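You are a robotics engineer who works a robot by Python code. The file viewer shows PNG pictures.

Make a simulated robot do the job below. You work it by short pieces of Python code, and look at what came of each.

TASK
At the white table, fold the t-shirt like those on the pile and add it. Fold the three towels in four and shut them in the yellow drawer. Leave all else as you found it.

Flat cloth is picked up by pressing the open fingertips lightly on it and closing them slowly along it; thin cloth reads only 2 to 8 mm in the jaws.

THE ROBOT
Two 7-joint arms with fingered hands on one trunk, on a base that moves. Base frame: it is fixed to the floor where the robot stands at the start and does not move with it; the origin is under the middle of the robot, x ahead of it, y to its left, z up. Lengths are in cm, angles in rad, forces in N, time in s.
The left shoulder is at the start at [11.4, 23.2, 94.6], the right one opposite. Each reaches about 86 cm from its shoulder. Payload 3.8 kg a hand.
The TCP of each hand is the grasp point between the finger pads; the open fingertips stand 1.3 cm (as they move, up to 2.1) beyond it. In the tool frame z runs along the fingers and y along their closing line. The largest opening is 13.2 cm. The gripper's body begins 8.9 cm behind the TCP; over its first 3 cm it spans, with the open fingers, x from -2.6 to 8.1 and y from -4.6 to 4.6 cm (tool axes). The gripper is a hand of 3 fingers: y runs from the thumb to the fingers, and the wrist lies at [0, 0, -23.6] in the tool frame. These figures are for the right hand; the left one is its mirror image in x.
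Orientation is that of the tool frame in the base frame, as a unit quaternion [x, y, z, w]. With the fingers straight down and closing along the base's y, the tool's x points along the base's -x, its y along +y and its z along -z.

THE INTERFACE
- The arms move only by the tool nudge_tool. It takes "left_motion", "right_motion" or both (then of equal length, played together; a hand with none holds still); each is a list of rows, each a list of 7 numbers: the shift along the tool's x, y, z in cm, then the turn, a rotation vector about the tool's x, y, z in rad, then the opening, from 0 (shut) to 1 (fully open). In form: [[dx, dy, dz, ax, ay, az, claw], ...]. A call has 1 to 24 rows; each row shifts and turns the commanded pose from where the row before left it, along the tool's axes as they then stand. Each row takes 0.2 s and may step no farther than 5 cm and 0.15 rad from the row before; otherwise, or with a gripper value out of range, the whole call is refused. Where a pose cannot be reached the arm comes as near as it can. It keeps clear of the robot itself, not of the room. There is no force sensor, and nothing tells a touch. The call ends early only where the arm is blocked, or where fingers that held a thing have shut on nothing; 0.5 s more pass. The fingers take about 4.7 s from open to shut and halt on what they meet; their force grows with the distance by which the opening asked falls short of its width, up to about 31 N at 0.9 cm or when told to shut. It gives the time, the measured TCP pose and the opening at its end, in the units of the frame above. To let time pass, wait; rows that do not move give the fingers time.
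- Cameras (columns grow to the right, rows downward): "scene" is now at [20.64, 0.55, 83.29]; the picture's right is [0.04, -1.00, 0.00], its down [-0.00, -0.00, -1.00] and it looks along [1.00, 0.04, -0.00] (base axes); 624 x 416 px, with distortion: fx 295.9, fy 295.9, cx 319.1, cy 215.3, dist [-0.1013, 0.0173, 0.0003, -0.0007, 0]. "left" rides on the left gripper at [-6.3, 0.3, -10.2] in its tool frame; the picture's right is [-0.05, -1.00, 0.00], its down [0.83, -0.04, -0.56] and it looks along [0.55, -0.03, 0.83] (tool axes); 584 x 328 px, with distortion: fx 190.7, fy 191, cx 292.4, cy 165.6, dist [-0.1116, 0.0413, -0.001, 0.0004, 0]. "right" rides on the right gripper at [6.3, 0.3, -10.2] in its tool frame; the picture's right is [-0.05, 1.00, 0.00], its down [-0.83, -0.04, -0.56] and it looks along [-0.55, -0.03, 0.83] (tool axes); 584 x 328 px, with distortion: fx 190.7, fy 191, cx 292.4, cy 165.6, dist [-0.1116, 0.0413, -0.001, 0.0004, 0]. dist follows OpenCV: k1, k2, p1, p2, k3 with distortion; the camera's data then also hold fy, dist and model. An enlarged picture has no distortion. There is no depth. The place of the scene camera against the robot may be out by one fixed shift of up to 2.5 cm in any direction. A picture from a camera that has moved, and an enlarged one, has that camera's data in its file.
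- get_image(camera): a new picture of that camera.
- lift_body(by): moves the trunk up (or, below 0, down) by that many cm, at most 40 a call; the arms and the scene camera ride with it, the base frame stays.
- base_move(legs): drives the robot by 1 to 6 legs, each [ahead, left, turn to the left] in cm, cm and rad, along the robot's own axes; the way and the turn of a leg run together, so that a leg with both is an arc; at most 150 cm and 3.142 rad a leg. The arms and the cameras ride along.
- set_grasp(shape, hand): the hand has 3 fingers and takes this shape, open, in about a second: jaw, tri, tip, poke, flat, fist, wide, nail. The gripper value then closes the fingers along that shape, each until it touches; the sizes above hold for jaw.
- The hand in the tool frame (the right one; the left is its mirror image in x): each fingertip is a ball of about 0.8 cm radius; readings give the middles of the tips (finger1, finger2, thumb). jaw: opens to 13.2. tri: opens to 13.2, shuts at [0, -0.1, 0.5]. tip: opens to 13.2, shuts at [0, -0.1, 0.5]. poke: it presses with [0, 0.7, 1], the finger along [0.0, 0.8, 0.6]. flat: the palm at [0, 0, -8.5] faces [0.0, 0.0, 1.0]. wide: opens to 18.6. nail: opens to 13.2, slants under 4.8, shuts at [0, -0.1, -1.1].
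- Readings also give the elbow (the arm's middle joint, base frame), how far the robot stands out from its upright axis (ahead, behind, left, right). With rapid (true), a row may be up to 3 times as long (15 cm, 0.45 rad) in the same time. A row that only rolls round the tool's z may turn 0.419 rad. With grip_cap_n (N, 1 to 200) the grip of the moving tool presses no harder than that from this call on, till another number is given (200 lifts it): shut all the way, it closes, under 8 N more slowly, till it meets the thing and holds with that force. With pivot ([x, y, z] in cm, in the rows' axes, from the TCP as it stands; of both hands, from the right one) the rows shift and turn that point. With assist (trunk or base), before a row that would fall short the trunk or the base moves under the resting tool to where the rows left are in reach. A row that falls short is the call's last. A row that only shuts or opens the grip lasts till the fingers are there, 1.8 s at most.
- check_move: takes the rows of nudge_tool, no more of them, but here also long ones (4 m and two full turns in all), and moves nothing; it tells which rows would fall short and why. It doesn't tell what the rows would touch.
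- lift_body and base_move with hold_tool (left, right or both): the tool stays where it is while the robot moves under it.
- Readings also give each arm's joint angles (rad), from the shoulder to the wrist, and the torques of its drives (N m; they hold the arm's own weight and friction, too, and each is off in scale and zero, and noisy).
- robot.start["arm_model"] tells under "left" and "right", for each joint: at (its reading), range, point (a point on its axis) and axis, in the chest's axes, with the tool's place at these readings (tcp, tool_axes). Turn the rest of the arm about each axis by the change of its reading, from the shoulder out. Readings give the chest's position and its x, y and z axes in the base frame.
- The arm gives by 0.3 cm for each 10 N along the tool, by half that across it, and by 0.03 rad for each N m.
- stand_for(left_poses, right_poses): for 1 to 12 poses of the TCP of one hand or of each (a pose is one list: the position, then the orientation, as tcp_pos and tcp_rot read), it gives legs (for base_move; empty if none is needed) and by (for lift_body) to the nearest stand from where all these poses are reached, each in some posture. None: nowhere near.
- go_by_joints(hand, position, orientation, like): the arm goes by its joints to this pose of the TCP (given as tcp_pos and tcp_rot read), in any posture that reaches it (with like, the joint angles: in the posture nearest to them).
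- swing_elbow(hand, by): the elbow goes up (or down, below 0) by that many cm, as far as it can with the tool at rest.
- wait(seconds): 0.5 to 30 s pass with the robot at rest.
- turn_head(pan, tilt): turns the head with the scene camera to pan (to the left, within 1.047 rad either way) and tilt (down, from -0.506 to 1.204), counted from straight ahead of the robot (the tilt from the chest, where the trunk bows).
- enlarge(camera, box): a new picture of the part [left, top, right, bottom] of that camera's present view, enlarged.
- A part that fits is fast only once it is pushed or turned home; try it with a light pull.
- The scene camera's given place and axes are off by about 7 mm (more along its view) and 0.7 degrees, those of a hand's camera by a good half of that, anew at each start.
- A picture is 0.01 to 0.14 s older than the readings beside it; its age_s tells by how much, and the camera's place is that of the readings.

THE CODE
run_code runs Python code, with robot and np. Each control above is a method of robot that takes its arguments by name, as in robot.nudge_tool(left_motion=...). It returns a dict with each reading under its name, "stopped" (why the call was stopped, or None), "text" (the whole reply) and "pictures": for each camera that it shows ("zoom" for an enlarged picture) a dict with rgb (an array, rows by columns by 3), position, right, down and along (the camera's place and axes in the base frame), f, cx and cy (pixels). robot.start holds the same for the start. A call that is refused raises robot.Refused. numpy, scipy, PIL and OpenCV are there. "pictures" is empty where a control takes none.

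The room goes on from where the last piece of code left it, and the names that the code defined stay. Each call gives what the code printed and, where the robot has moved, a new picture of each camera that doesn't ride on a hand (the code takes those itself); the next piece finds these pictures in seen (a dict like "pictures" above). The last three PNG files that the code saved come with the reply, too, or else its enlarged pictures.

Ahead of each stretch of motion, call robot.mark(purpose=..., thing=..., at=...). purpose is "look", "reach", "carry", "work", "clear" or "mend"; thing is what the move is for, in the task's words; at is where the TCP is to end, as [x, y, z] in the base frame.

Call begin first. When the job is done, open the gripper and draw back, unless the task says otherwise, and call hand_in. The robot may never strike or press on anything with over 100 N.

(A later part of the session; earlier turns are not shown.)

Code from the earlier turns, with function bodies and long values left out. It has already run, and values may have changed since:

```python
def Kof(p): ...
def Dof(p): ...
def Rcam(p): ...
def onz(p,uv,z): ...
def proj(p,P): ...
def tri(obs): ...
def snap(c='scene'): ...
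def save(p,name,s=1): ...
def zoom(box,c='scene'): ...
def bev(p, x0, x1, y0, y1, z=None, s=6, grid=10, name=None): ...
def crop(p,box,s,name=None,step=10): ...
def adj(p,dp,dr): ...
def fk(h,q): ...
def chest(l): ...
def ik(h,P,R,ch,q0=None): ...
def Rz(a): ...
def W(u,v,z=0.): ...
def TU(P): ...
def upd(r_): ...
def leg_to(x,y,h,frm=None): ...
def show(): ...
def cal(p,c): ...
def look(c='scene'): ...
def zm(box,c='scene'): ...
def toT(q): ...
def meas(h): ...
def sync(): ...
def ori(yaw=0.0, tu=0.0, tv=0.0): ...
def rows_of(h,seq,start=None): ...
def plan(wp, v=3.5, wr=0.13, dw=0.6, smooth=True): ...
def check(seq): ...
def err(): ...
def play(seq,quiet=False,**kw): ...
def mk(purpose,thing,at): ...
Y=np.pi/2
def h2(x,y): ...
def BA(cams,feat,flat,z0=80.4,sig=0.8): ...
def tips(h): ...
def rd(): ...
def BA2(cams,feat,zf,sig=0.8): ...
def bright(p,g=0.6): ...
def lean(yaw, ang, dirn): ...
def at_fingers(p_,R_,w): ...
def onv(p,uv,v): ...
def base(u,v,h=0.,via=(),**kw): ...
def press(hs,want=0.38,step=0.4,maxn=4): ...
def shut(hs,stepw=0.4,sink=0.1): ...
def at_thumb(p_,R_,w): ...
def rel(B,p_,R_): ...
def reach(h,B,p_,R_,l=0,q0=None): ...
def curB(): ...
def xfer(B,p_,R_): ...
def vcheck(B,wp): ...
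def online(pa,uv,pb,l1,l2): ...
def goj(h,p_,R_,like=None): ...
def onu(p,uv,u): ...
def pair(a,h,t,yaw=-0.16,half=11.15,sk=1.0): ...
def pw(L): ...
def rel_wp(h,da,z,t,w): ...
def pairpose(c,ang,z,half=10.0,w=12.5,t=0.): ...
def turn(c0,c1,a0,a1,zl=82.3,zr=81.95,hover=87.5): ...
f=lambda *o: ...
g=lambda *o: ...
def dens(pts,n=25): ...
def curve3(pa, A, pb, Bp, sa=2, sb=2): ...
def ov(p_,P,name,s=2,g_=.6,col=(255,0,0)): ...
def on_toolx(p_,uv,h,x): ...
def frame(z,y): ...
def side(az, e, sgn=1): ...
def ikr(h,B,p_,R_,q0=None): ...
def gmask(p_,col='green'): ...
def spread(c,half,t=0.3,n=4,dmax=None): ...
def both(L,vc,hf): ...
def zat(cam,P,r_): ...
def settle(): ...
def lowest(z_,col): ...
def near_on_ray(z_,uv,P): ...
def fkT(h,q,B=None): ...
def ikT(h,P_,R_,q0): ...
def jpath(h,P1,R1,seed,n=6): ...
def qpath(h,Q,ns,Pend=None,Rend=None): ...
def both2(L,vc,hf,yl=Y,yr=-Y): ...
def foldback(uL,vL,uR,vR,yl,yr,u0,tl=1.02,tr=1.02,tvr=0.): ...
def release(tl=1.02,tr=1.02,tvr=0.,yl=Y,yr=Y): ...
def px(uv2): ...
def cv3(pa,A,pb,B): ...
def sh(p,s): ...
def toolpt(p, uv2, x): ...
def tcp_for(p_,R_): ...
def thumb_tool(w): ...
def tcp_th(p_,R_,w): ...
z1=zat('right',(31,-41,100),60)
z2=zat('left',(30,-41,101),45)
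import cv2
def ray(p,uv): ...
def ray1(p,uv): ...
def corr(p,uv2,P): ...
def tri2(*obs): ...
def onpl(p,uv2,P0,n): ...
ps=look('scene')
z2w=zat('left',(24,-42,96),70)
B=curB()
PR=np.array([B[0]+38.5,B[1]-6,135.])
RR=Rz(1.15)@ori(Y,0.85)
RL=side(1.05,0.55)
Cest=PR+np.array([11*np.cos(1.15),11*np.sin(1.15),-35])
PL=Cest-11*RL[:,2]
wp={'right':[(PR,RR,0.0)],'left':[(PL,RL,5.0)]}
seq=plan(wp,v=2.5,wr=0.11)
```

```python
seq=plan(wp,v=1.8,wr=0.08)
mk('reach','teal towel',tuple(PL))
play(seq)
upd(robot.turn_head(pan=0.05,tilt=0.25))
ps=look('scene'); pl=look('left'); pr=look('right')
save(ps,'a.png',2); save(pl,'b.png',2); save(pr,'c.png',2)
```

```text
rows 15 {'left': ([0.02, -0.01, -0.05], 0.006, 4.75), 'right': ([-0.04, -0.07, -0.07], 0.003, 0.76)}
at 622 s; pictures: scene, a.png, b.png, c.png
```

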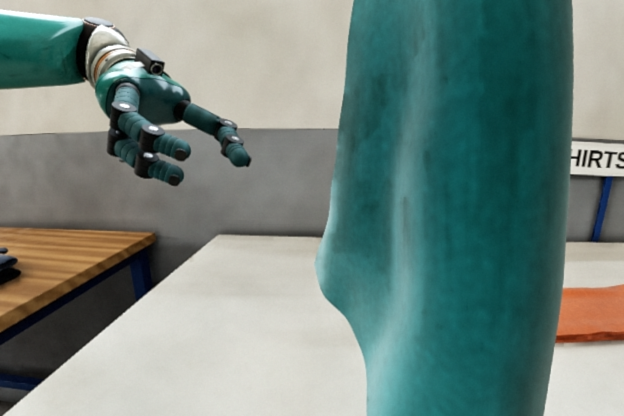

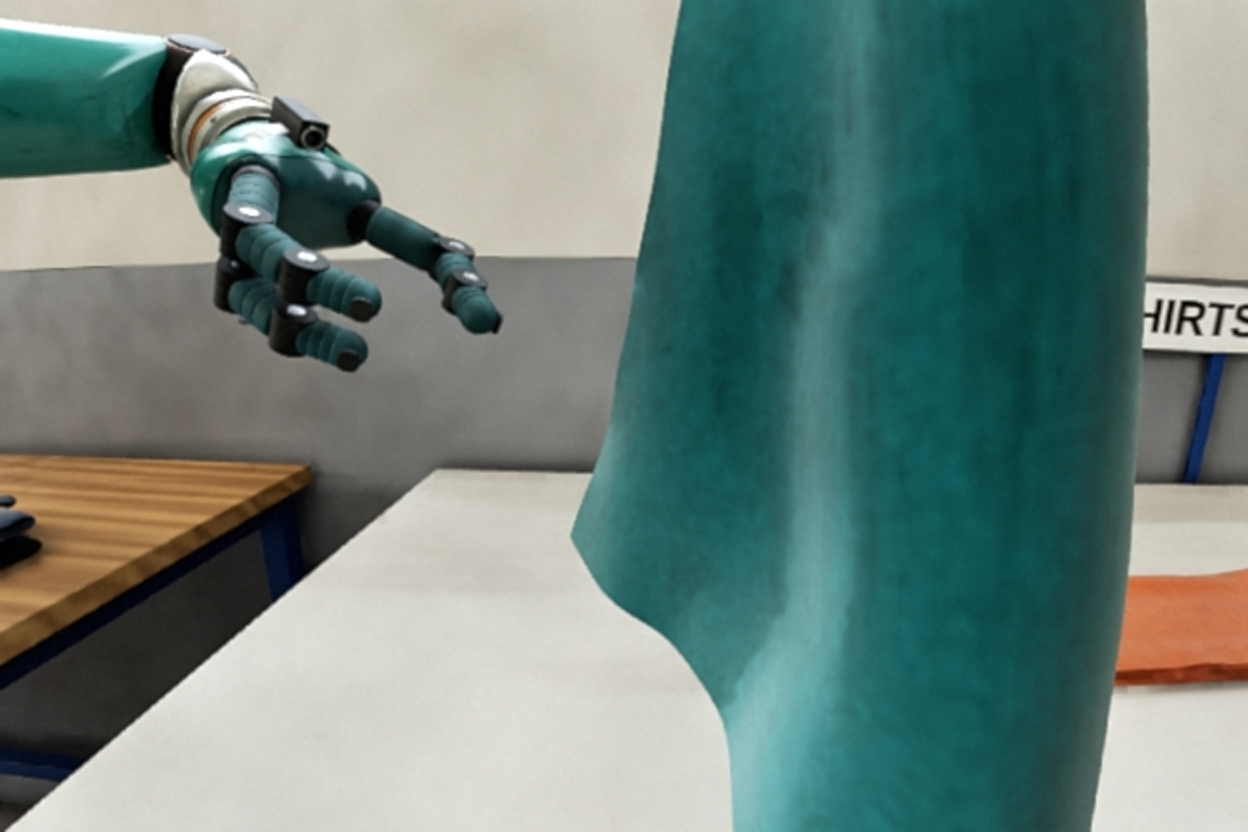

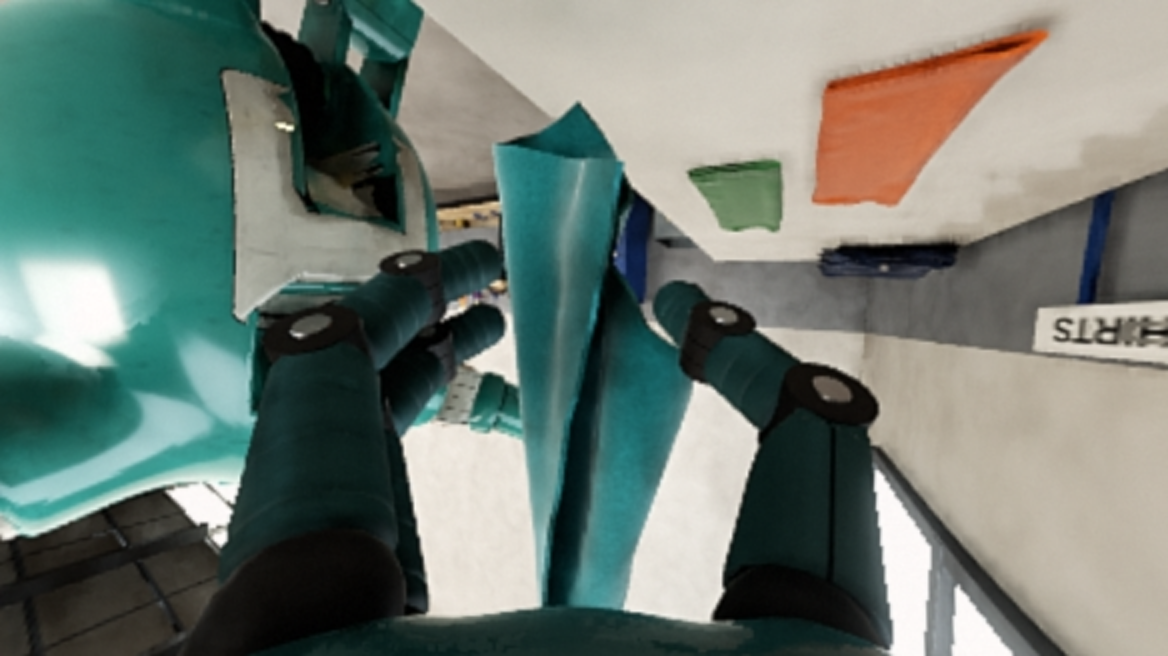

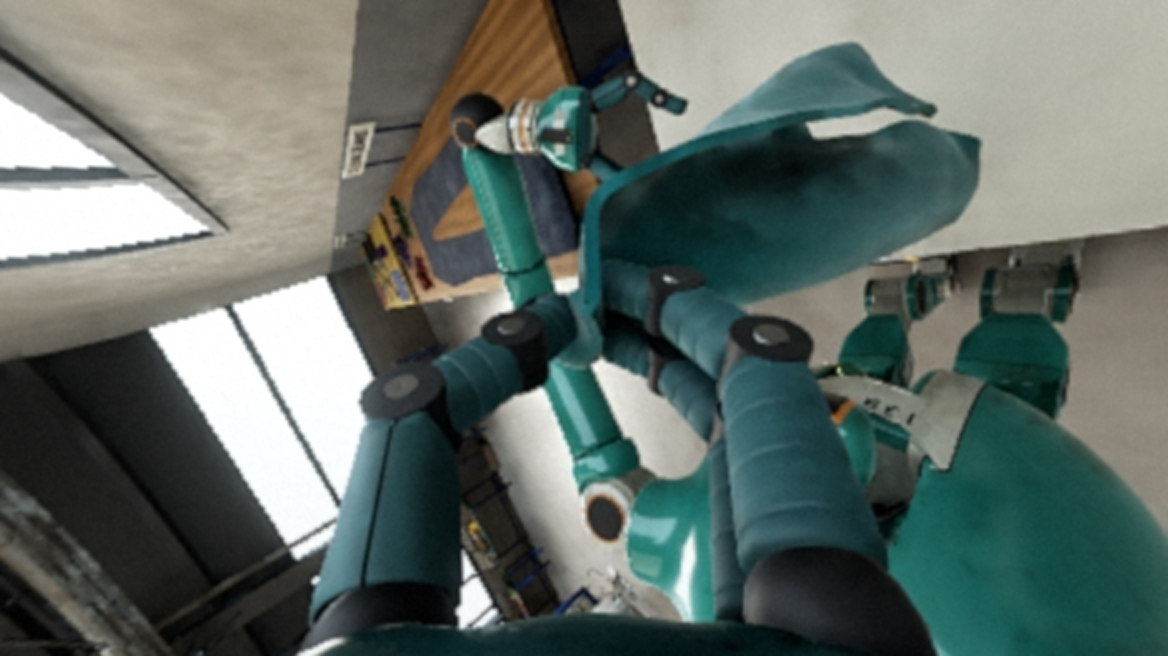

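```python
C0=tri2((ps,(571,538)),(pl,(622,163))); print(C0)
zs=zat('scene',C0[0]+[0,-1,2],70); zl=zat('left',C0[0]+[0,-1,2],50)
save(zs,'a.png',2); save(zl,'b.png',2)
```

```text
(array([ 20.08, -29.72,  97.22]), [0.78, 0.78])
at 627 s; pictures: a.png, b.png
```

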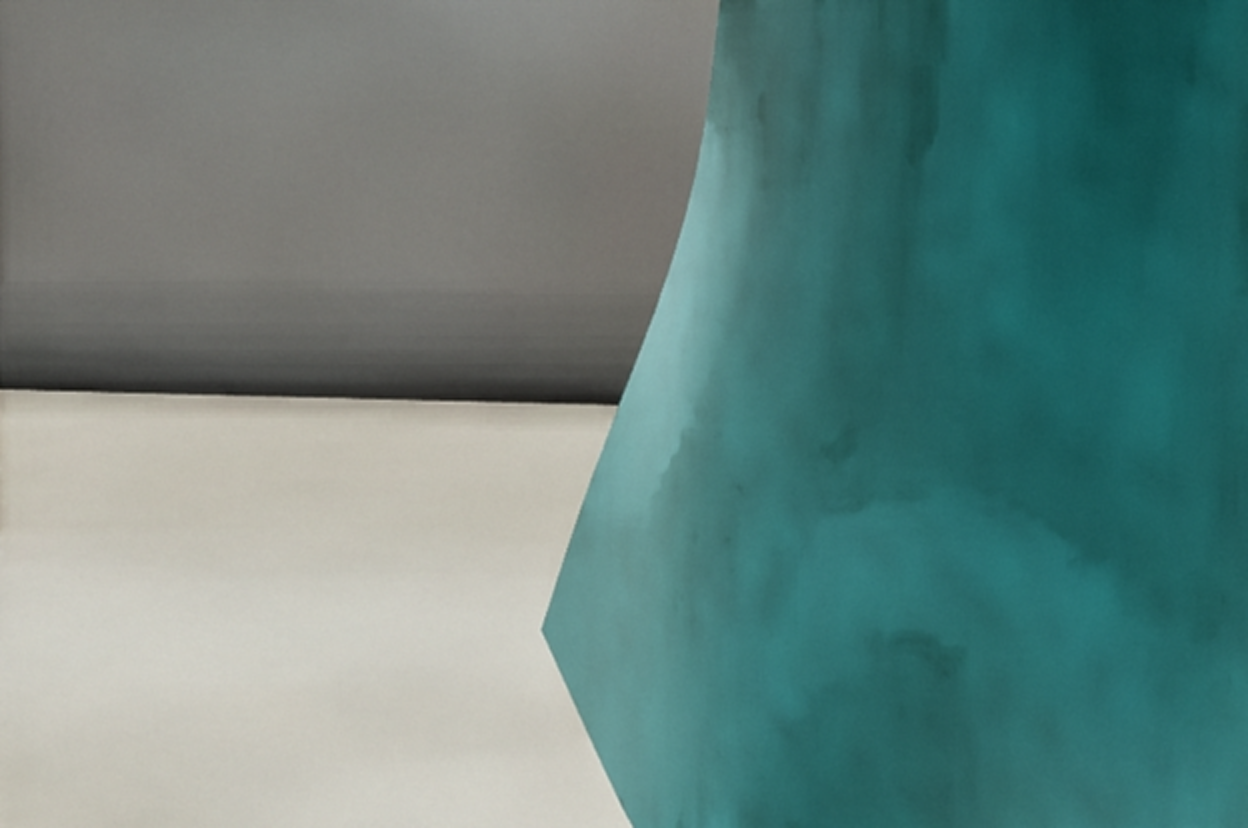

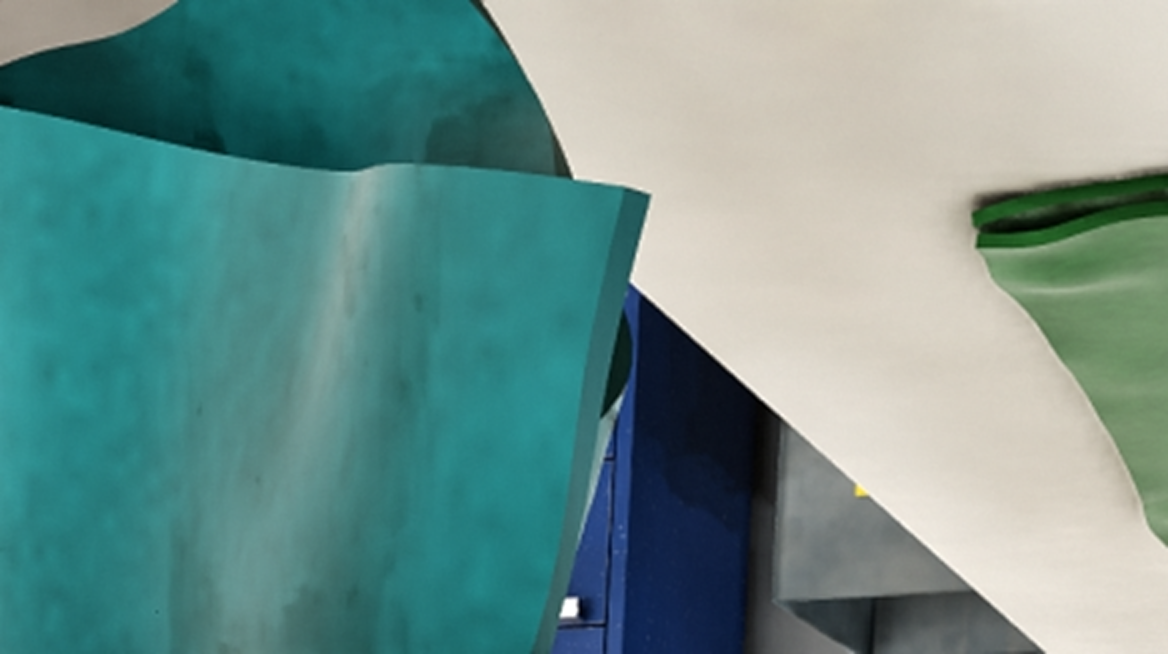

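```python
print('corner',tri2((zs,(542,630)),(zl,(625,187))))
print('long'); o1=cv3(zl,[(605,280),(588,370),(570,480),(550,580),(535,650)],zs,[(542,630),(580,510),(620,405),(665,290),(700,170),(720,0)])
ps=look('scene'); pl=look('left')
print('corner',tri2((ps,(571,538)),(pl,(622,163))))
zs2=zat('scene',(18,-32,95),110); zl2=zat('left',(18,-32,95),70)
save(zs2,'a.png',2); save(zl2,'b.png',2)
```

```text
corner (array([ 20.35, -30.13,  97.48]), [0.54, 0.54])
long
(605, 280) (array([ 20.4 , -30.4 ,  98.73]), [0.0, 0.0])
(588, 370) (array([ 20.14, -30.67,  99.45]), [0.01, 0.01])
(570, 480) (array([ 19.84, -31.01, 100.39]), [0.01, 0.01])
(550, 580) (array([ 19.55, -31.28, 101.3 ]), [0.0, 0.0])
(535, 650) (array([ 19.35, -31.43, 101.96]), [0.01, 0.01])
corner (array([ 20.08, -29.72,  97.22]), [0.78, 0.78])
at 627 s; pictures: a.png, b.png
```

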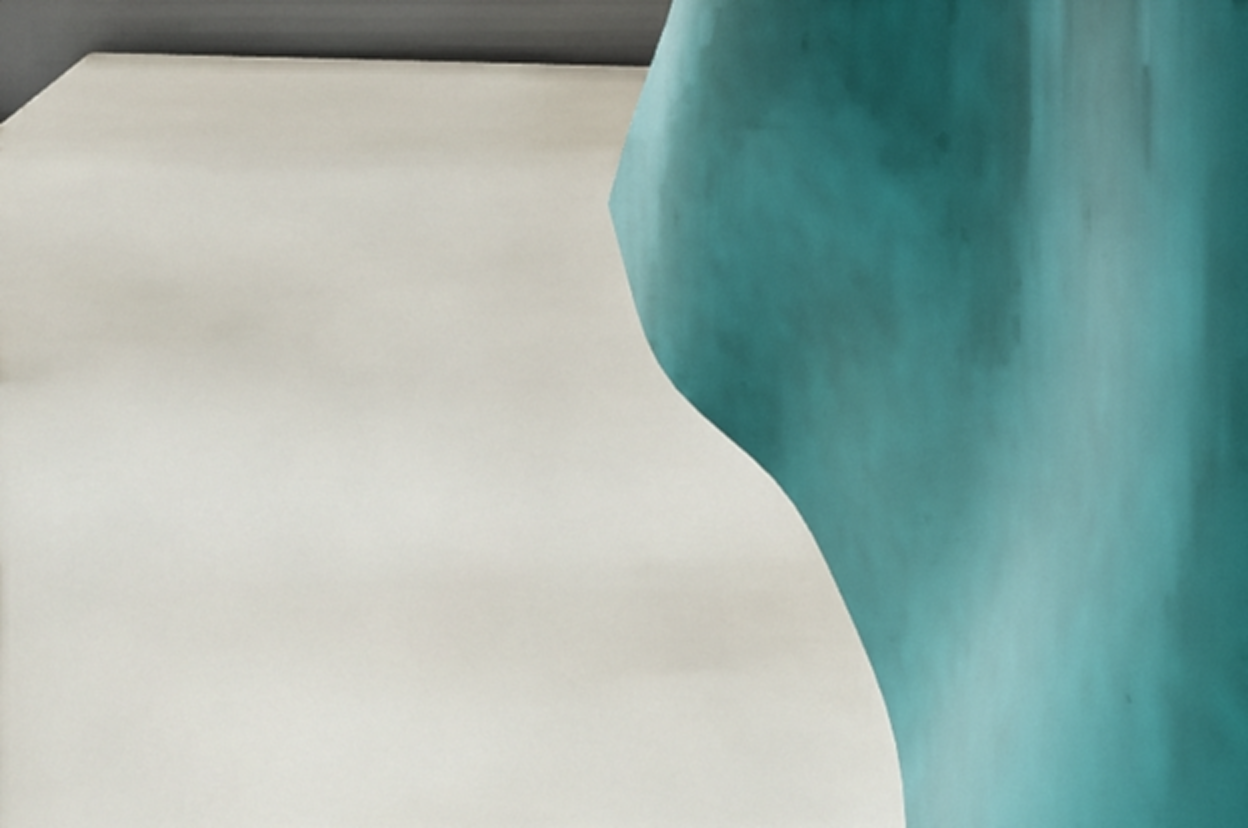

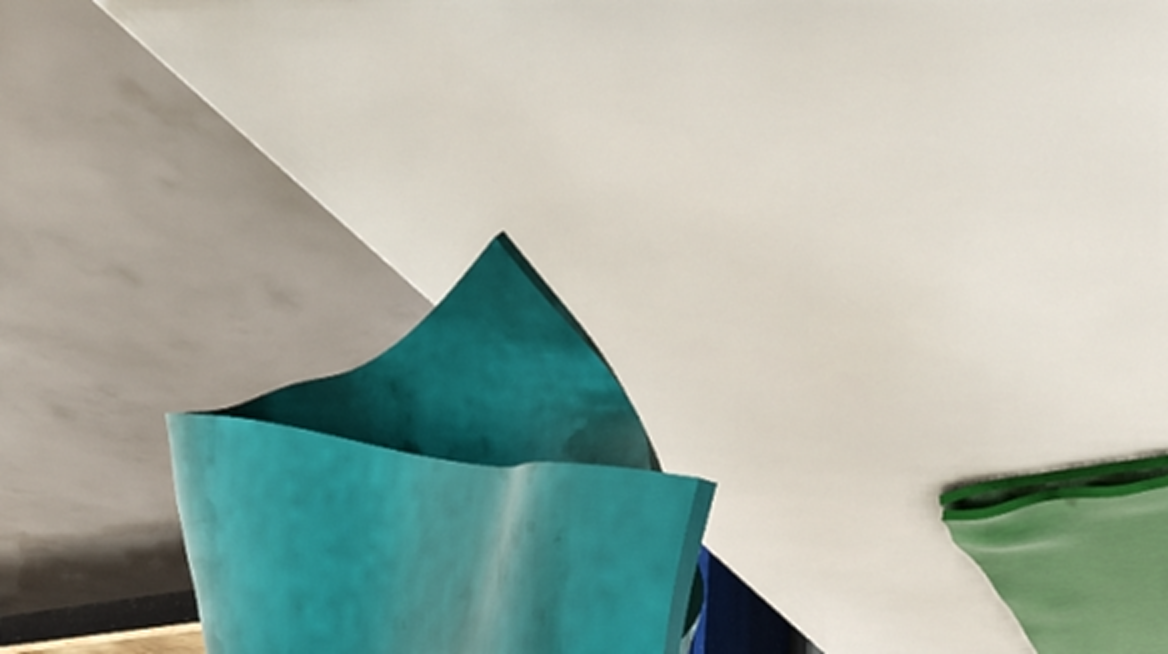

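```python
TL=tips('left'); print(TL, proj(ps,TL)*2+0.5)
ss=[corr(ps,uv,P)[1] for uv,P in zip([(345,350),(358,295),(478,315)],[TL[np.argmin(TL[:2,2])],TL[np.argmax(TL[:2,2])],TL[2]])]
print(np.round(ss,2)); s3=np.mean(ss,axis=0)
zsc,zs2c=sh(zs,s3),sh(zs2,s3)
print('corner',tri2((zsc,(542,630)),(zl,(625,187))))
print('long'); o1=cv3(zl,[(605,280),(570,480),(535,650)],zsc,[(542,630),(580,510),(620,405),(665,290),(700,170),(720,0)])
print('bottom'); o2=cv3(zl2,[(660,472),(600,465),(540,462),(500,466),(420,454),(300,425)],zs2c,[(610,205),(650,345),(680,392),(770,472),(815,540),(880,685),(905,828)])
```

```text
[[ 19.77 -20.76 104.37]
 [ 19.09 -21.85 106.38]
 [ 25.29 -24.46 105.5 ]] [[353.53 349.18]
 [366.53 297.64]
 [484.1  312.2 ]]
[[ 0.16 -0.28  0.01]
 [ 0.14 -0.26 -0.1 ]
 [ 0.09 -0.27  0.13]]
corner (array([ 20.31, -30.37,  97.48]), [0.44, 0.44])
long
(605, 280) (array([ 20.3 , -30.63,  98.64]), [0.0, 0.0])
(570, 480) (array([ 19.74, -31.25, 100.32]), [0.01, 0.01])
(535, 650) (array([ 19.21, -31.71, 101.89]), [0.01, 0.01])
bottom
(660, 472) (array([ 19.2 , -32.12,  96.96]), [0.0, 0.0])
(600, 465) (array([ 18.03, -32.44,  96.55]), [0.0, 0.0])
(540, 462) (array([ 16.63, -33.03,  96.06]), [0.0, 0.0])
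(500, 466) (array([ 14.93, -34.62,  95.27]), [0.0, 0.0])
(420, 454) (array([ 12.67, -35.44,  94.38]), [0.0, 0.0])
(300, 425) (array([ 10.71, -35.04,  94.14]), [0.62, 0.62])
at 627 s; pictures: none, as the robot has not moved
```

```python
C=np.array([20.3,-30.6,97.3]); eL=np.array([-0.23,-0.28,0.93]); eB=np.array([-0.82,-0.45,-0.34])
G=C+2.6*eL+2.0*eB; print(G)
for az in (0.8,0.9,1.0):
    RL=side(az,0.5)
    seq=plan({'left':[(G-5*RL[:,2],RL,5.0),(G,RL,5.0)]},v=2.0)
    print(az,end=' '); c=check(seq)
```

```text
[ 18.06 -32.23  99.04]
0.8 check: left hand would fall short: row 3, 4 (row 3: joint 6, 7 at its end (1 is at the shoulder); short by 0.6 cm and 0.017 rad; another posture of the arm reaches the last pose; with assist the robot looks for a place from which the rows are in reach)
left fingertips at the last pose, as now bent (base frame): [[80.2, -0.4, 97.7], [79.3, -1.1, 99.8], [84.3, -5.6, 98.8]]
0.9 check: every row is in reach
left fingertips at the last pose, as now bent (base frame): [[80.0, -0.6, 97.7], [79.1, -1.4, 99.8], [84.6, -5.4, 98.8]]
1.0 check: every row is in reach
left fingertips at the last pose, as now bent (base frame): [[79.8, -0.9, 97.7], [79.0, -1.7, 99.8], [84.8, -5.1, 98.8]]
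at 627 s; pictures: scene
```

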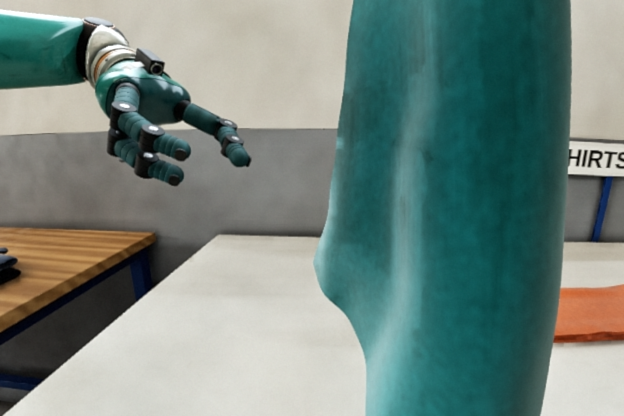

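```python
RL=side(0.9,0.5)
G0=G-0.4*RL[:,1]
seq=plan({'left':[(G0-5*RL[:,2],RL,5.0),(G0,RL,4.6)]},v=1.8)
mk('reach','teal towel',tuple(G0))
play(seq)
pl=look('left'); zs=zat('scene',G0,80)
save(pl,'a.png',2); save(zs,'b.png',2); print(tips('left'))
```

```text
rows 8 {'left': ([0.03, -0.06, 0.01], 0.003, 4.46), 'right': ([-0.02, -0.05, -0.08], 0.003, 0.76)}
[[ 15.98 -30.6   97.72]
 [ 15.33 -31.49  99.76]
 [ 20.63 -34.88  98.73]]
at 629 s; pictures: scene, a.png, b.png
```

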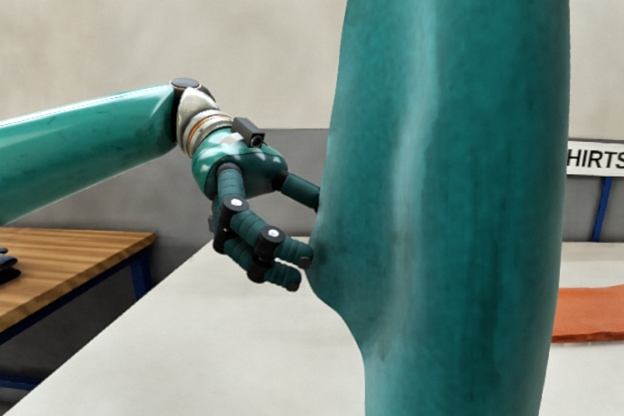

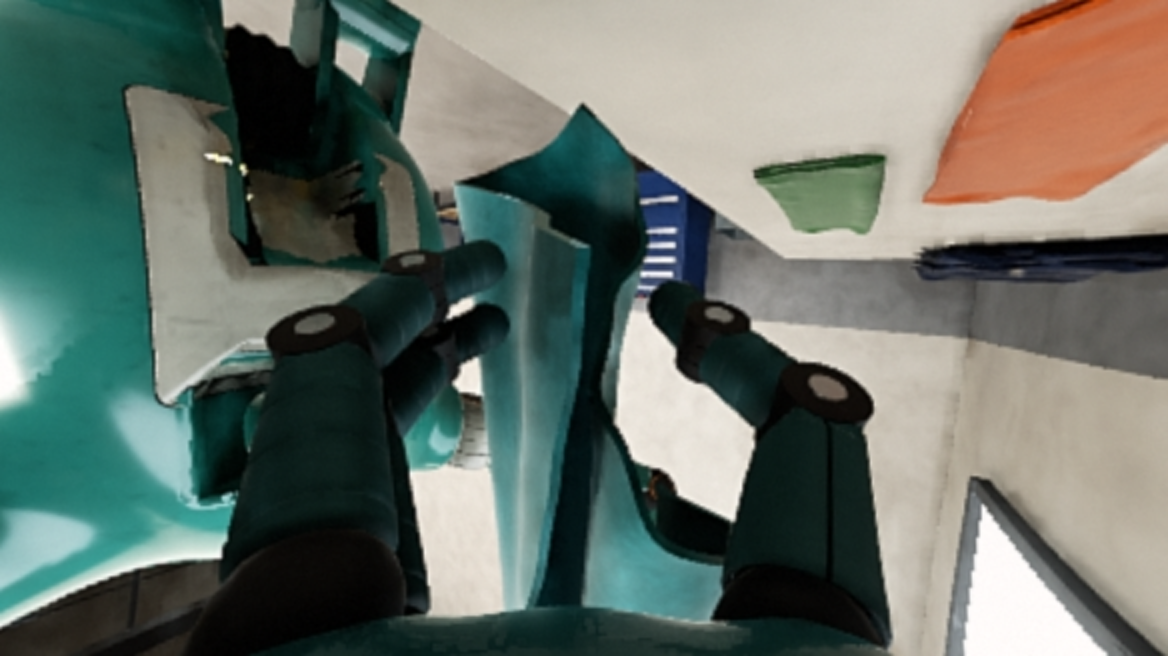

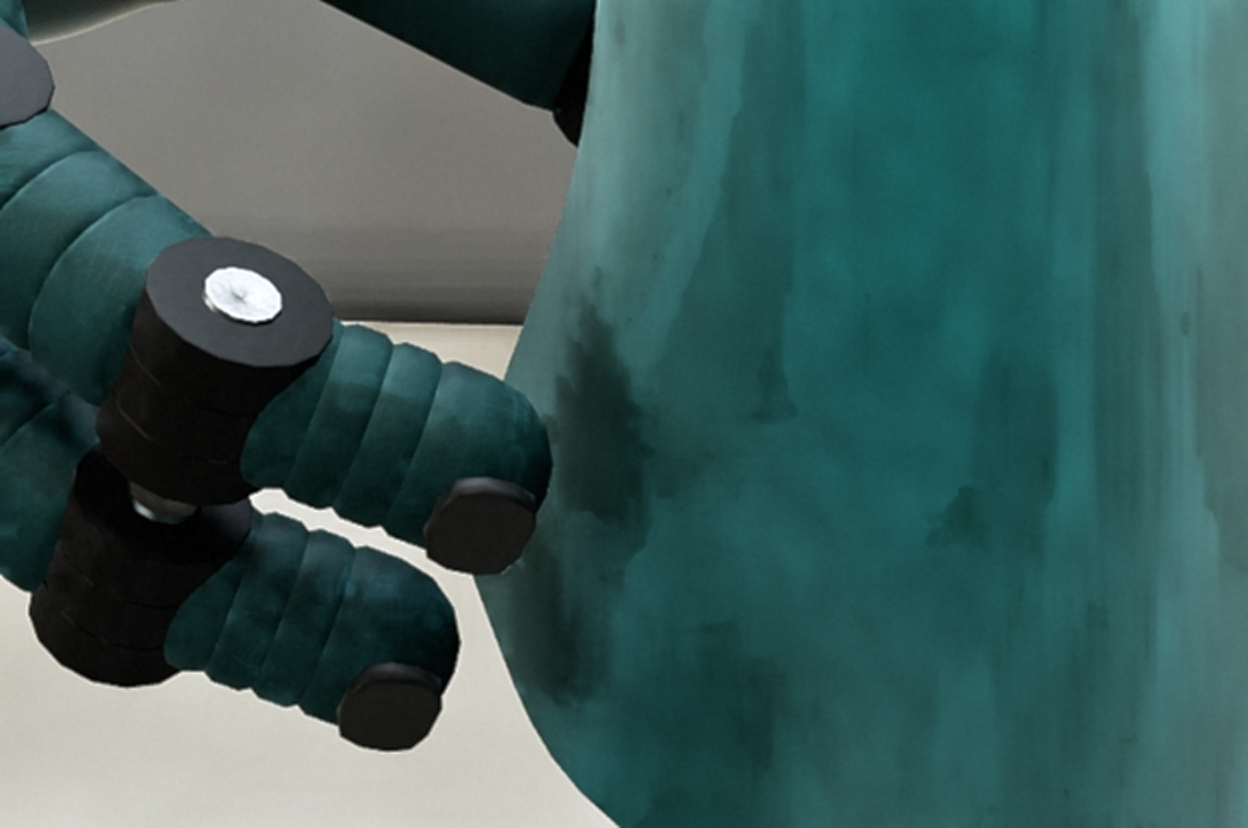

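```python
zl3=zat('left',G0,70); save(zl3,'a.png',2)
Pm,Rm=meas('left')
t=tri2((zl,(637,191)),(pl,(585,248))); print(t, Rm.T@(t[0]-Pm))
t=tri2((zl,(637,191)),(pl,(585,248)),(zsc,(542,630))); print(t, Rm.T@(t[0]-Pm))
```

```text
(array([ 20.49, -30.32,  97.69]), [0.32, 0.32]) [-2.65 -0.27 -2.01]
(array([ 20.33, -30.35,  97.48]), [0.54, 0.13, 0.44]) [-2.77 -0.16 -1.8 ]
at 629 s; pictures: a.png
```

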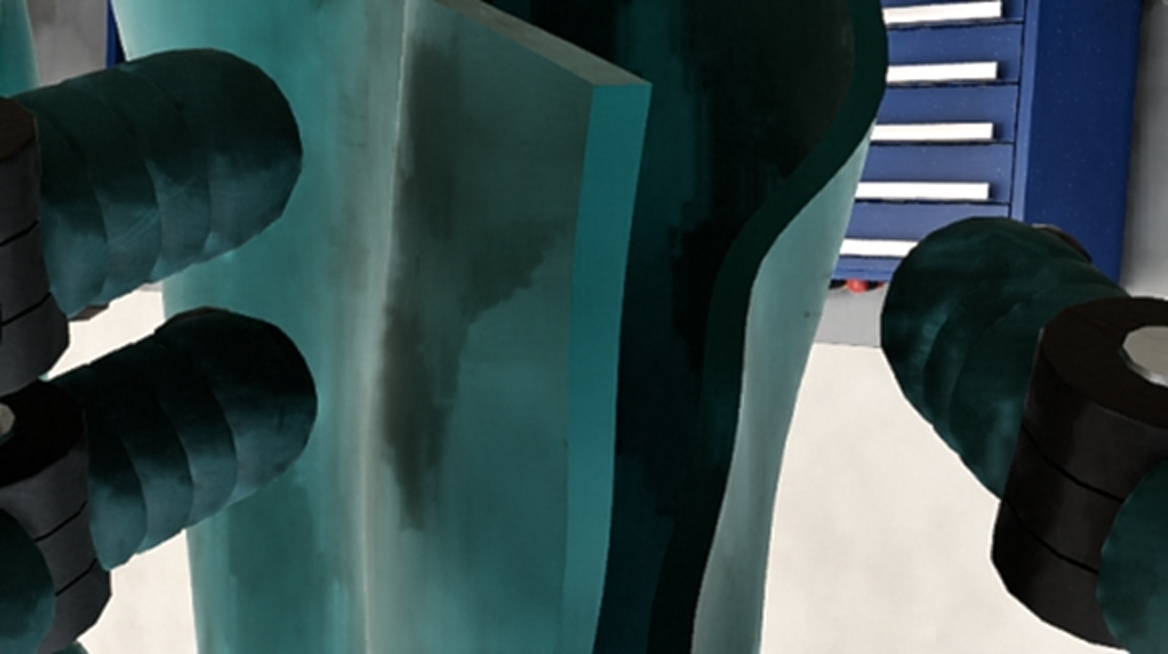

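```python
t=tri2((zl2,(503,233)),(pl,(582,105))); print(t, Rm.T@(t[0]-Pm))
t=tri2((zl2,(703,585)),(pl,(643,245))); print(t, Rm.T@(t[0]-Pm))
t=tri2((zl,(630,360)),(zl3,(885,90))); print(t, Rm.T@(t[0]-Pm))
```

```text
(array([ 10.43, -42.  ,  86.46]), [0.02, 0.02]) [-5.11  0.34 16.9 ]
(array([ 16.75, -39.55,  96.02]), [0.13, 0.13]) [ 0.48 -3.07  7.18]
(array([ 16.51, -40.42,  96.08]), [0.0, 0.0]) [ 0.94 -3.42  7.88]
at 629 s; pictures: none, as the robot has not moved
```

```python
Gc=G0+0.3*RL[:,1]
play(plan({'left':[(Gc,RL,0.0)]},v=1.8,dw=0.6))
upd(robot.nudge_tool(left_motion=[[0,0,0,0,0,0,0]]))
show()
B=curB()
wp=spread(np.array([B[0]+38,B[1],115.]),17.0)
for h in wp: print(h,[np.round(w_[0],1) for w_ in wp[h]])
print([round(float(np.linalg.norm(a[0]-b[0])),1) for a,b in zip(wp['left'],wp['right'])])
seq=plan(wp,v=2.5,wr=0.12); print(len(seq['left'])); c=check(seq)
```

```text
rows 8 {'left': ([0.09, 0.01, 0.01], 0.003, 0.96), 'right': ([-0.02, -0.05, -0.08], 0.003, 0.76)}
left T [ 18.23 -32.29  99.05] rot [-0.352, 0.785, -0.207, -0.466] w 0.82 q [1.063, 0.415, -0.408, 1.168, 1.854, -1.866, -2.936]
right T [ 13.3  -40.65 134.92] rot [0.885, -0.218, 0.099, -0.4] w 0.76 q [1.789, 1.203, -0.613, 1.869, 2.03, -1.379, -2.948]
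base [38.99, -2.52, -0.053] [-25.18 -34.59   0.  ] trunk [-48.1, 0.1] clock 632.8
left [array([ 17. , -27.4, 101.6]), array([ 15.6, -22.6, 105.8]), array([ 14.2, -19.2, 110.8]), array([ 12.8, -17.6, 115. ])]
right [array([ 13. , -44.6, 131.4]), array([ 12.9, -48.5, 126.2]), array([ 12.9, -50.9, 120.2]), array([ 12.8, -51.6, 115. ])]
[34.6, 33.1, 33.0, 34.0]
12
check: every row is in reach
left fingertips at the last pose, as now bent (base frame): [[77.3, 13.4, 114.5], [77.3, 11.0, 114.5], [78.4, 12.1, 115.1]]
right fingertips at the last pose, as now bent (base frame): [[75.1, -22.9, 114.3], [75.1, -20.5, 114.3], [76.8, -21.8, 115.0]]
at 633 s; pictures: scene
```

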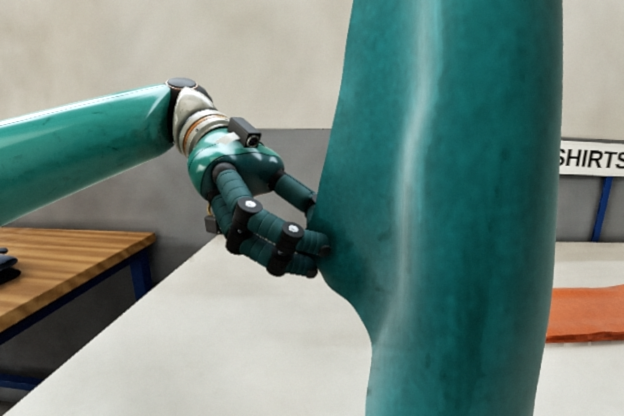

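```python
wp=spread(np.array([B[0]+38,B[1],115.]),18.4)
seq=plan(wp,v=2.5,wr=0.12)
mk('work','teal towel',(B[0]+38,B[1]+18.4,115))
play(seq)
ps=look('scene'); pl=look('left'); pr=look('right')
save(ps,'a.png',2); save(pl,'b.png',2); save(pr,'c.png',2)
```

```text
rows 12 {'left': ([-0.0, -0.03, 0.03], 0.006, 0.61), 'right': ([-0.05, -0.03, -0.09], 0.003, 0.76)}
at 638 s; pictures: scene, a.png, b.png, c.png
```

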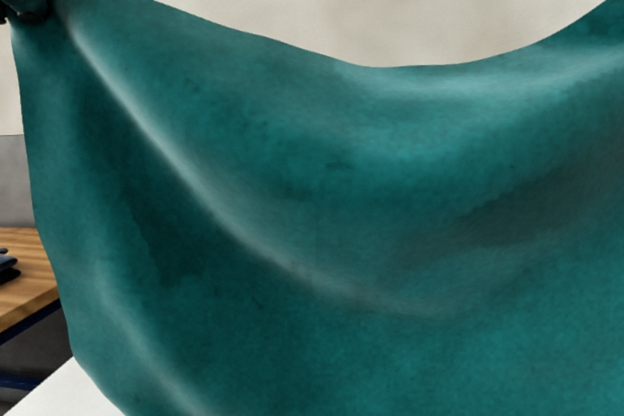

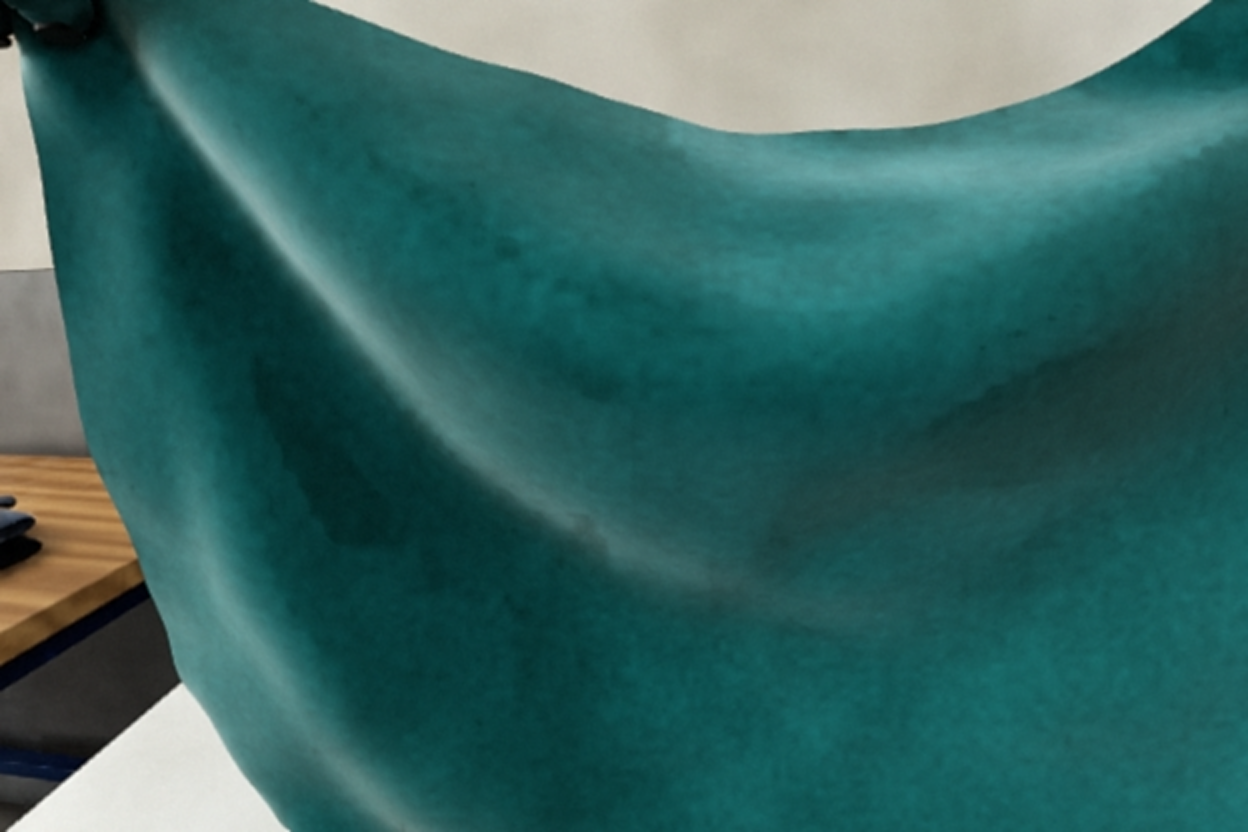

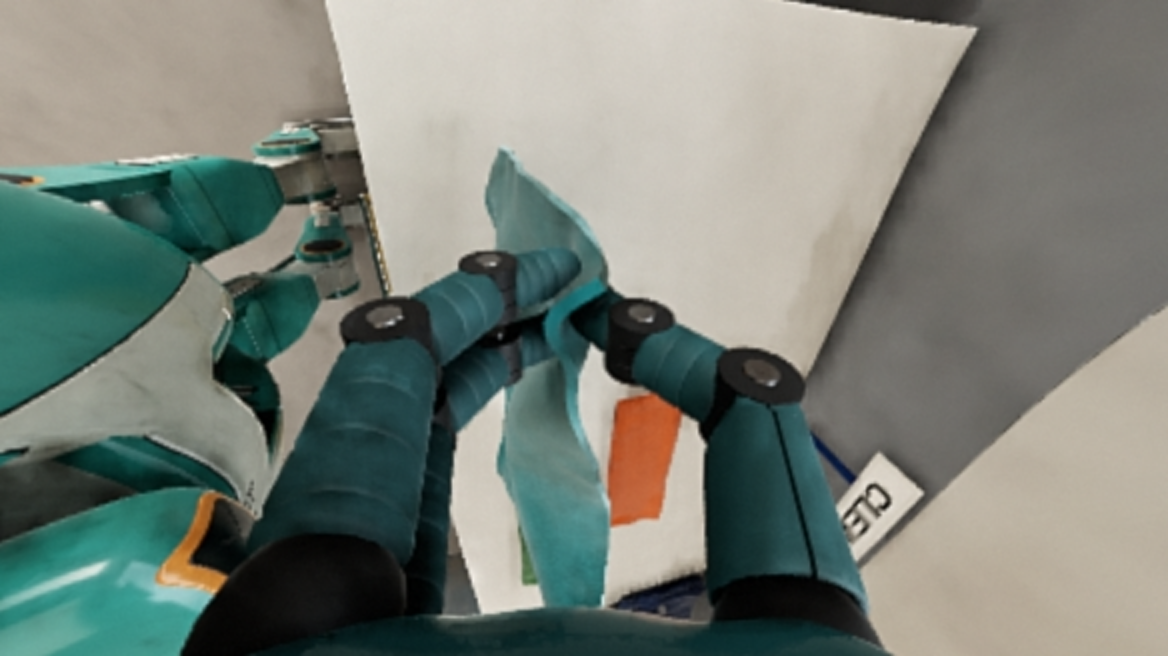

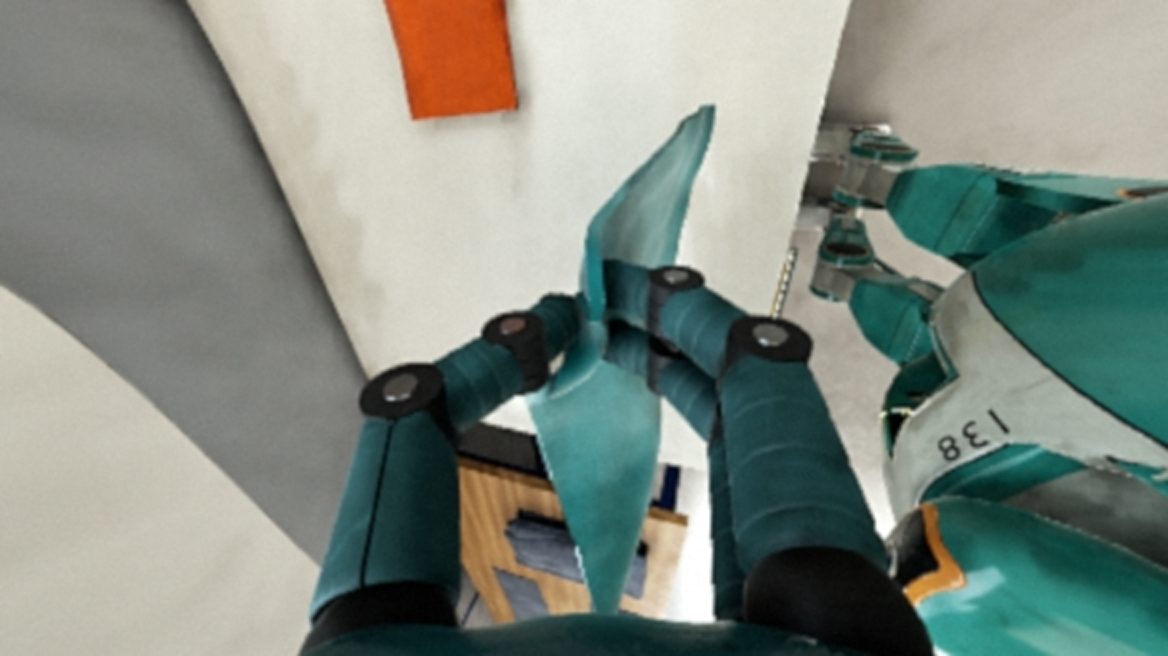

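```python
pts=[onu(ps,px(uv),14.0)[0] for uv in [(320,5),(500,65),(750,133),(950,122),(1100,70),(1210,2)]]
pts=[np.array([12.8,B[1]+18.4,117.])]+pts+[np.array([12.8,B[1]-18.4,117.])]
print(np.round(pts,1)); print(sum(np.linalg.norm(a-b) for a,b in zip(pts[:-1],pts[1:])))
u=11
wp=both([(u,110,.15),(u+3,106,.05),(u+10,99.5,0),(u+17,93,.1)],B[1],19.2)
seq=plan(wp,v=2.0); print(len(seq['left'])); c=check(seq)
print(wp['left'][0],wp['right'][0])
```

```text
[[ 12.8 -16.2 117. ]
 [ 14.  -23.7 114.4]
 [ 14.  -28.6 112.6]
 [ 14.  -35.2 110.9]
 [ 14.  -40.5 111.4]
 [ 14.  -44.5 112.9]
 [ 14.  -47.4 114.8]
 [ 12.8 -53.  117. ]]
39.27145938173995
15
check: every row is in reach
left fingertips at the last pose, as now bent (base frame): [[92.6, 14.7, 92.7], [92.5, 12.3, 92.6], [93.7, 13.4, 93.0]]
right fingertips at the last pose, as now bent (base frame): [[90.0, -26.0, 92.5], [90.0, -23.6, 92.5], [91.8, -24.9, 92.9]]
((11, np.float64(-15.392202444966134), 110), array([[-0.  , -0.99,  0.15],
       [-1.  ,  0.  ,  0.  ],
       [-0.  , -0.15, -0.99]])) ((11, np.float64(-53.79220244496614), 110), array([[-0.  , -0.99,  0.15],
       [-1.  ,  0.  ,  0.  ],
       [-0.  , -0.15, -0.99]]))
at 639 s; pictures: scene
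```

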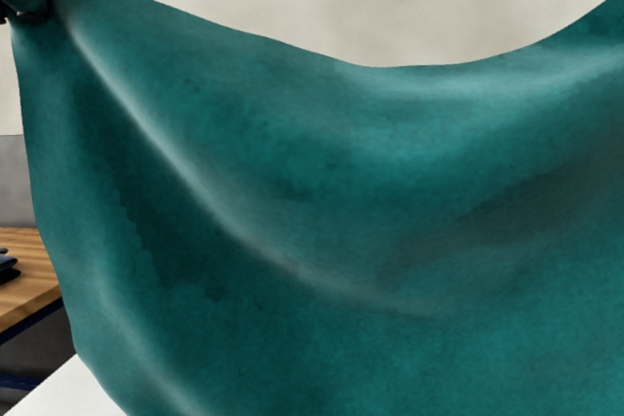

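```python
wp=both([(u,110,.15),(u+3,106,.05),(u+10,99.5,0),(u+17,93,.1)],B[1],19.3)
seq=plan(wp,v=2.0)
mk('work','teal towel',(u+17,B[1]+19.3,93))
play(seq)
upd(robot.turn_head(pan=0.0,tilt=0.7))
ps=look('scene'); pl=look('left'); pr=look('right')
im=bev(ps,0,40,-65,-5,z=80.3,s=14,grid=5,name='a.png')
save(pl,'b.png',2); save(pr,'c.png',2)
```

```text
rows 15 {'left': ([-0.02, -0.01, 0.03], 0.001, 0.6), 'right': ([-0.02, -0.09, -0.03], 0.006, 0.78)}
at 645 s; pictures: scene, a.png, b.png, c.png
```

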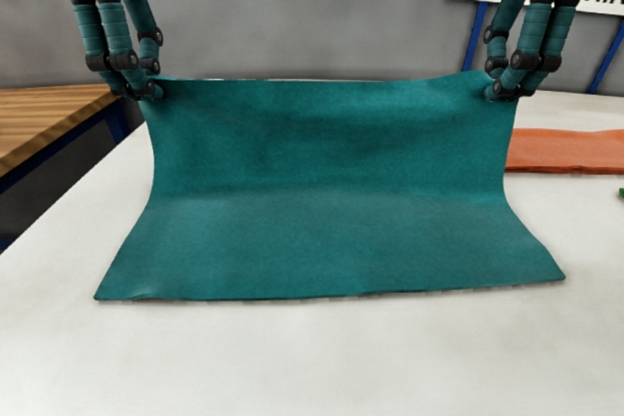

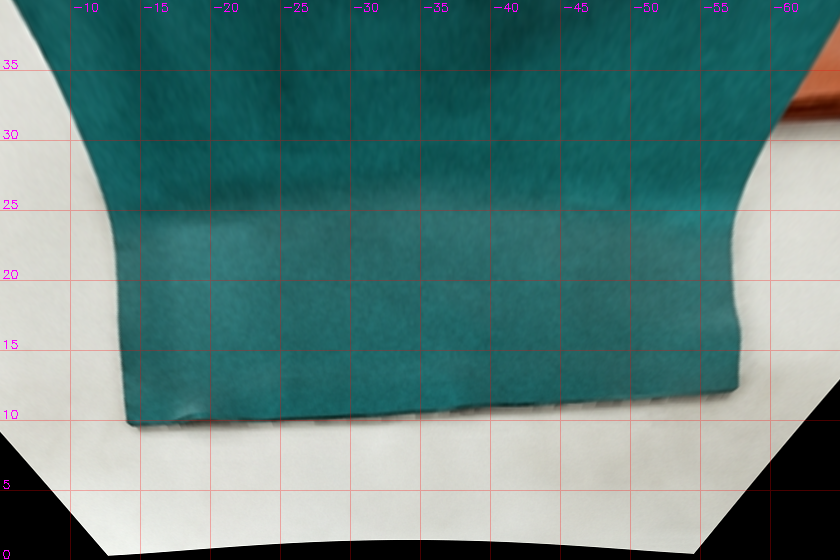

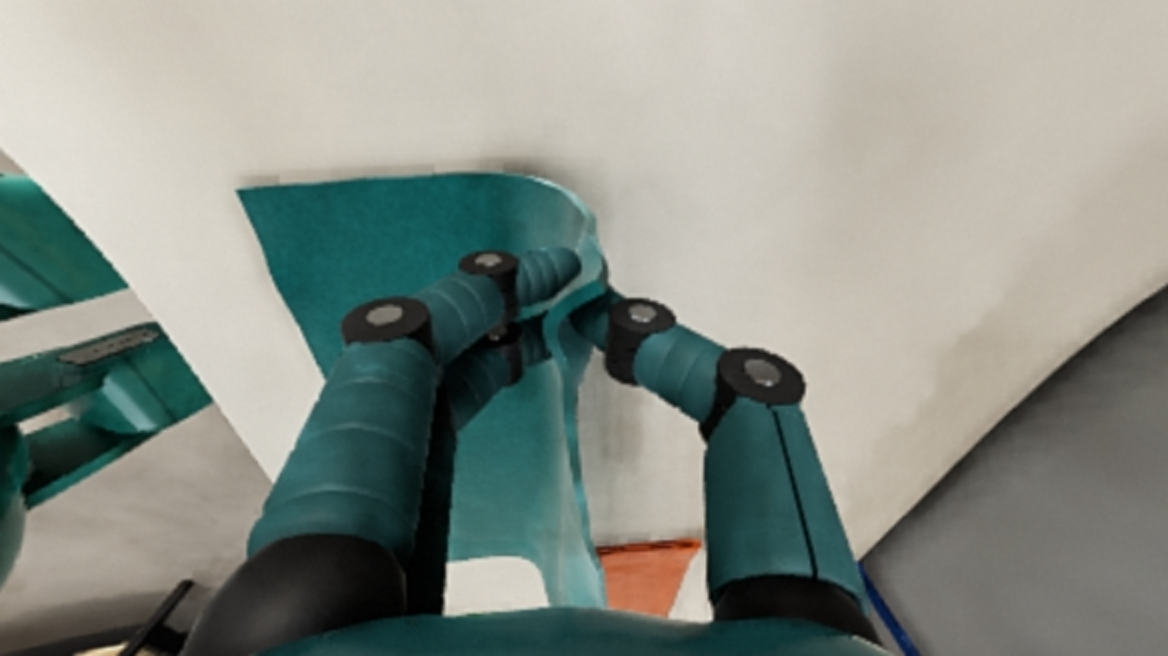

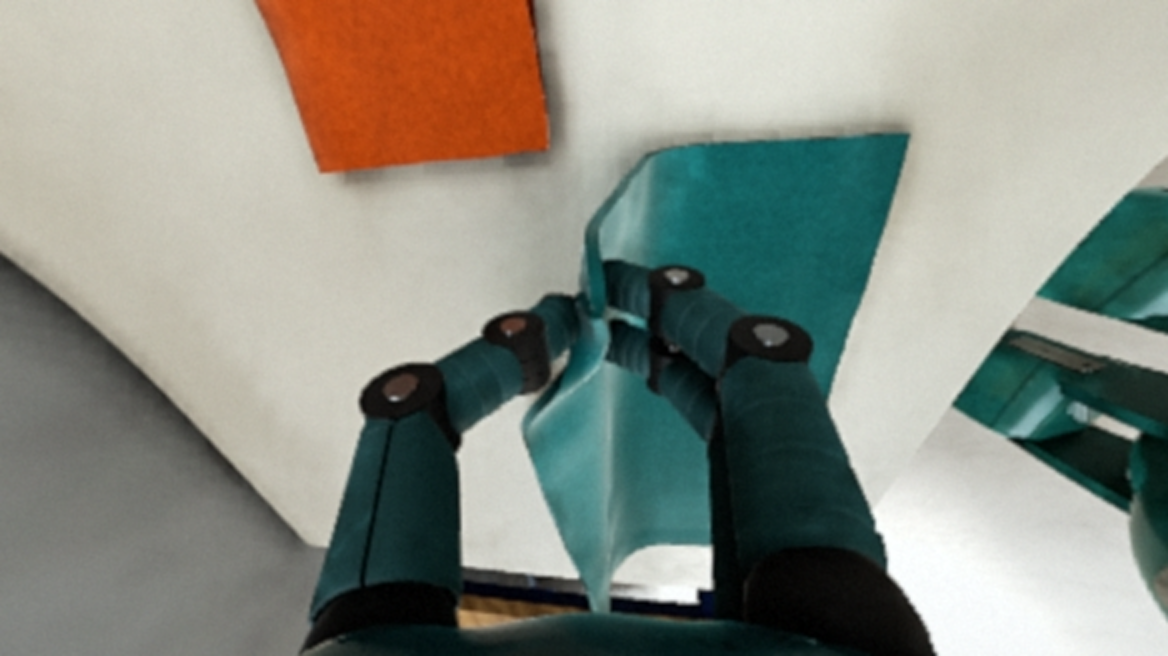

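```python
cL=onz(pl,px((237,190)),80.4)[0]; cR=onz(pr,px((909,134)),80.4)[0]; print(cL,cR,np.linalg.norm(cL-cR))
print(onz(ps,[(94,297),(566,279)],80.4))
zl=zat('left',meas('left')[0],60); zr=zat('right',meas('right')[0],60); zs=zat('scene',meas('right')[0],50)
save(zl,'a.png',2); save(zr,'b.png',2); save(zs,'c.png',2)
sq=foldback(12.2,-16.5,14.2,-55.1,Y+0.05,Y+0.05,28)
for h in sq: print(h,np.round(np.array([s_[0] for s_ in sq[h]]),1).tolist())
```

```text
[  9.6  -14.55  80.4 ] [ 11.79 -57.71  80.4 ] 43.2227439183751
[[  9.75 -14.27  80.4 ]
 [ 11.97 -57.5   80.4 ]]
left [[26.8, -15.4, 92.9], [25.7, -15.5, 92.8], [24.5, -15.6, 92.6], [23.2, -15.8, 92.4], [21.9, -15.9, 92.0], [20.6, -16.0, 91.4], [19.2, -16.1, 90.6], [17.9, -16.2, 89.7], [16.7, -16.3, 88.8], [15.7, -16.3, 88.0], [14.7, -16.4, 87.1], [13.8, -16.4, 86.2], [12.9, -16.5, 85.2], [12.2, -16.5, 84.2]]
right [[27.0, -54.0, 92.9], [26.0, -54.1, 92.8], [24.9, -54.2, 92.6], [23.8, -54.4, 92.4], [22.7, -54.5, 92.0], [21.5, -54.6, 91.4], [20.3, -54.7, 90.6], [19.2, -54.8, 89.7], [18.2, -54.9, 88.8], [17.2, -54.9, 88.0], [16.4, -55.0, 87.1], [15.6, -55.0, 86.2], [14.9, -55.1, 85.2], [14.2, -55.1, 84.2]]
at 645 s; pictures: a.png, b.png, c.png
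```

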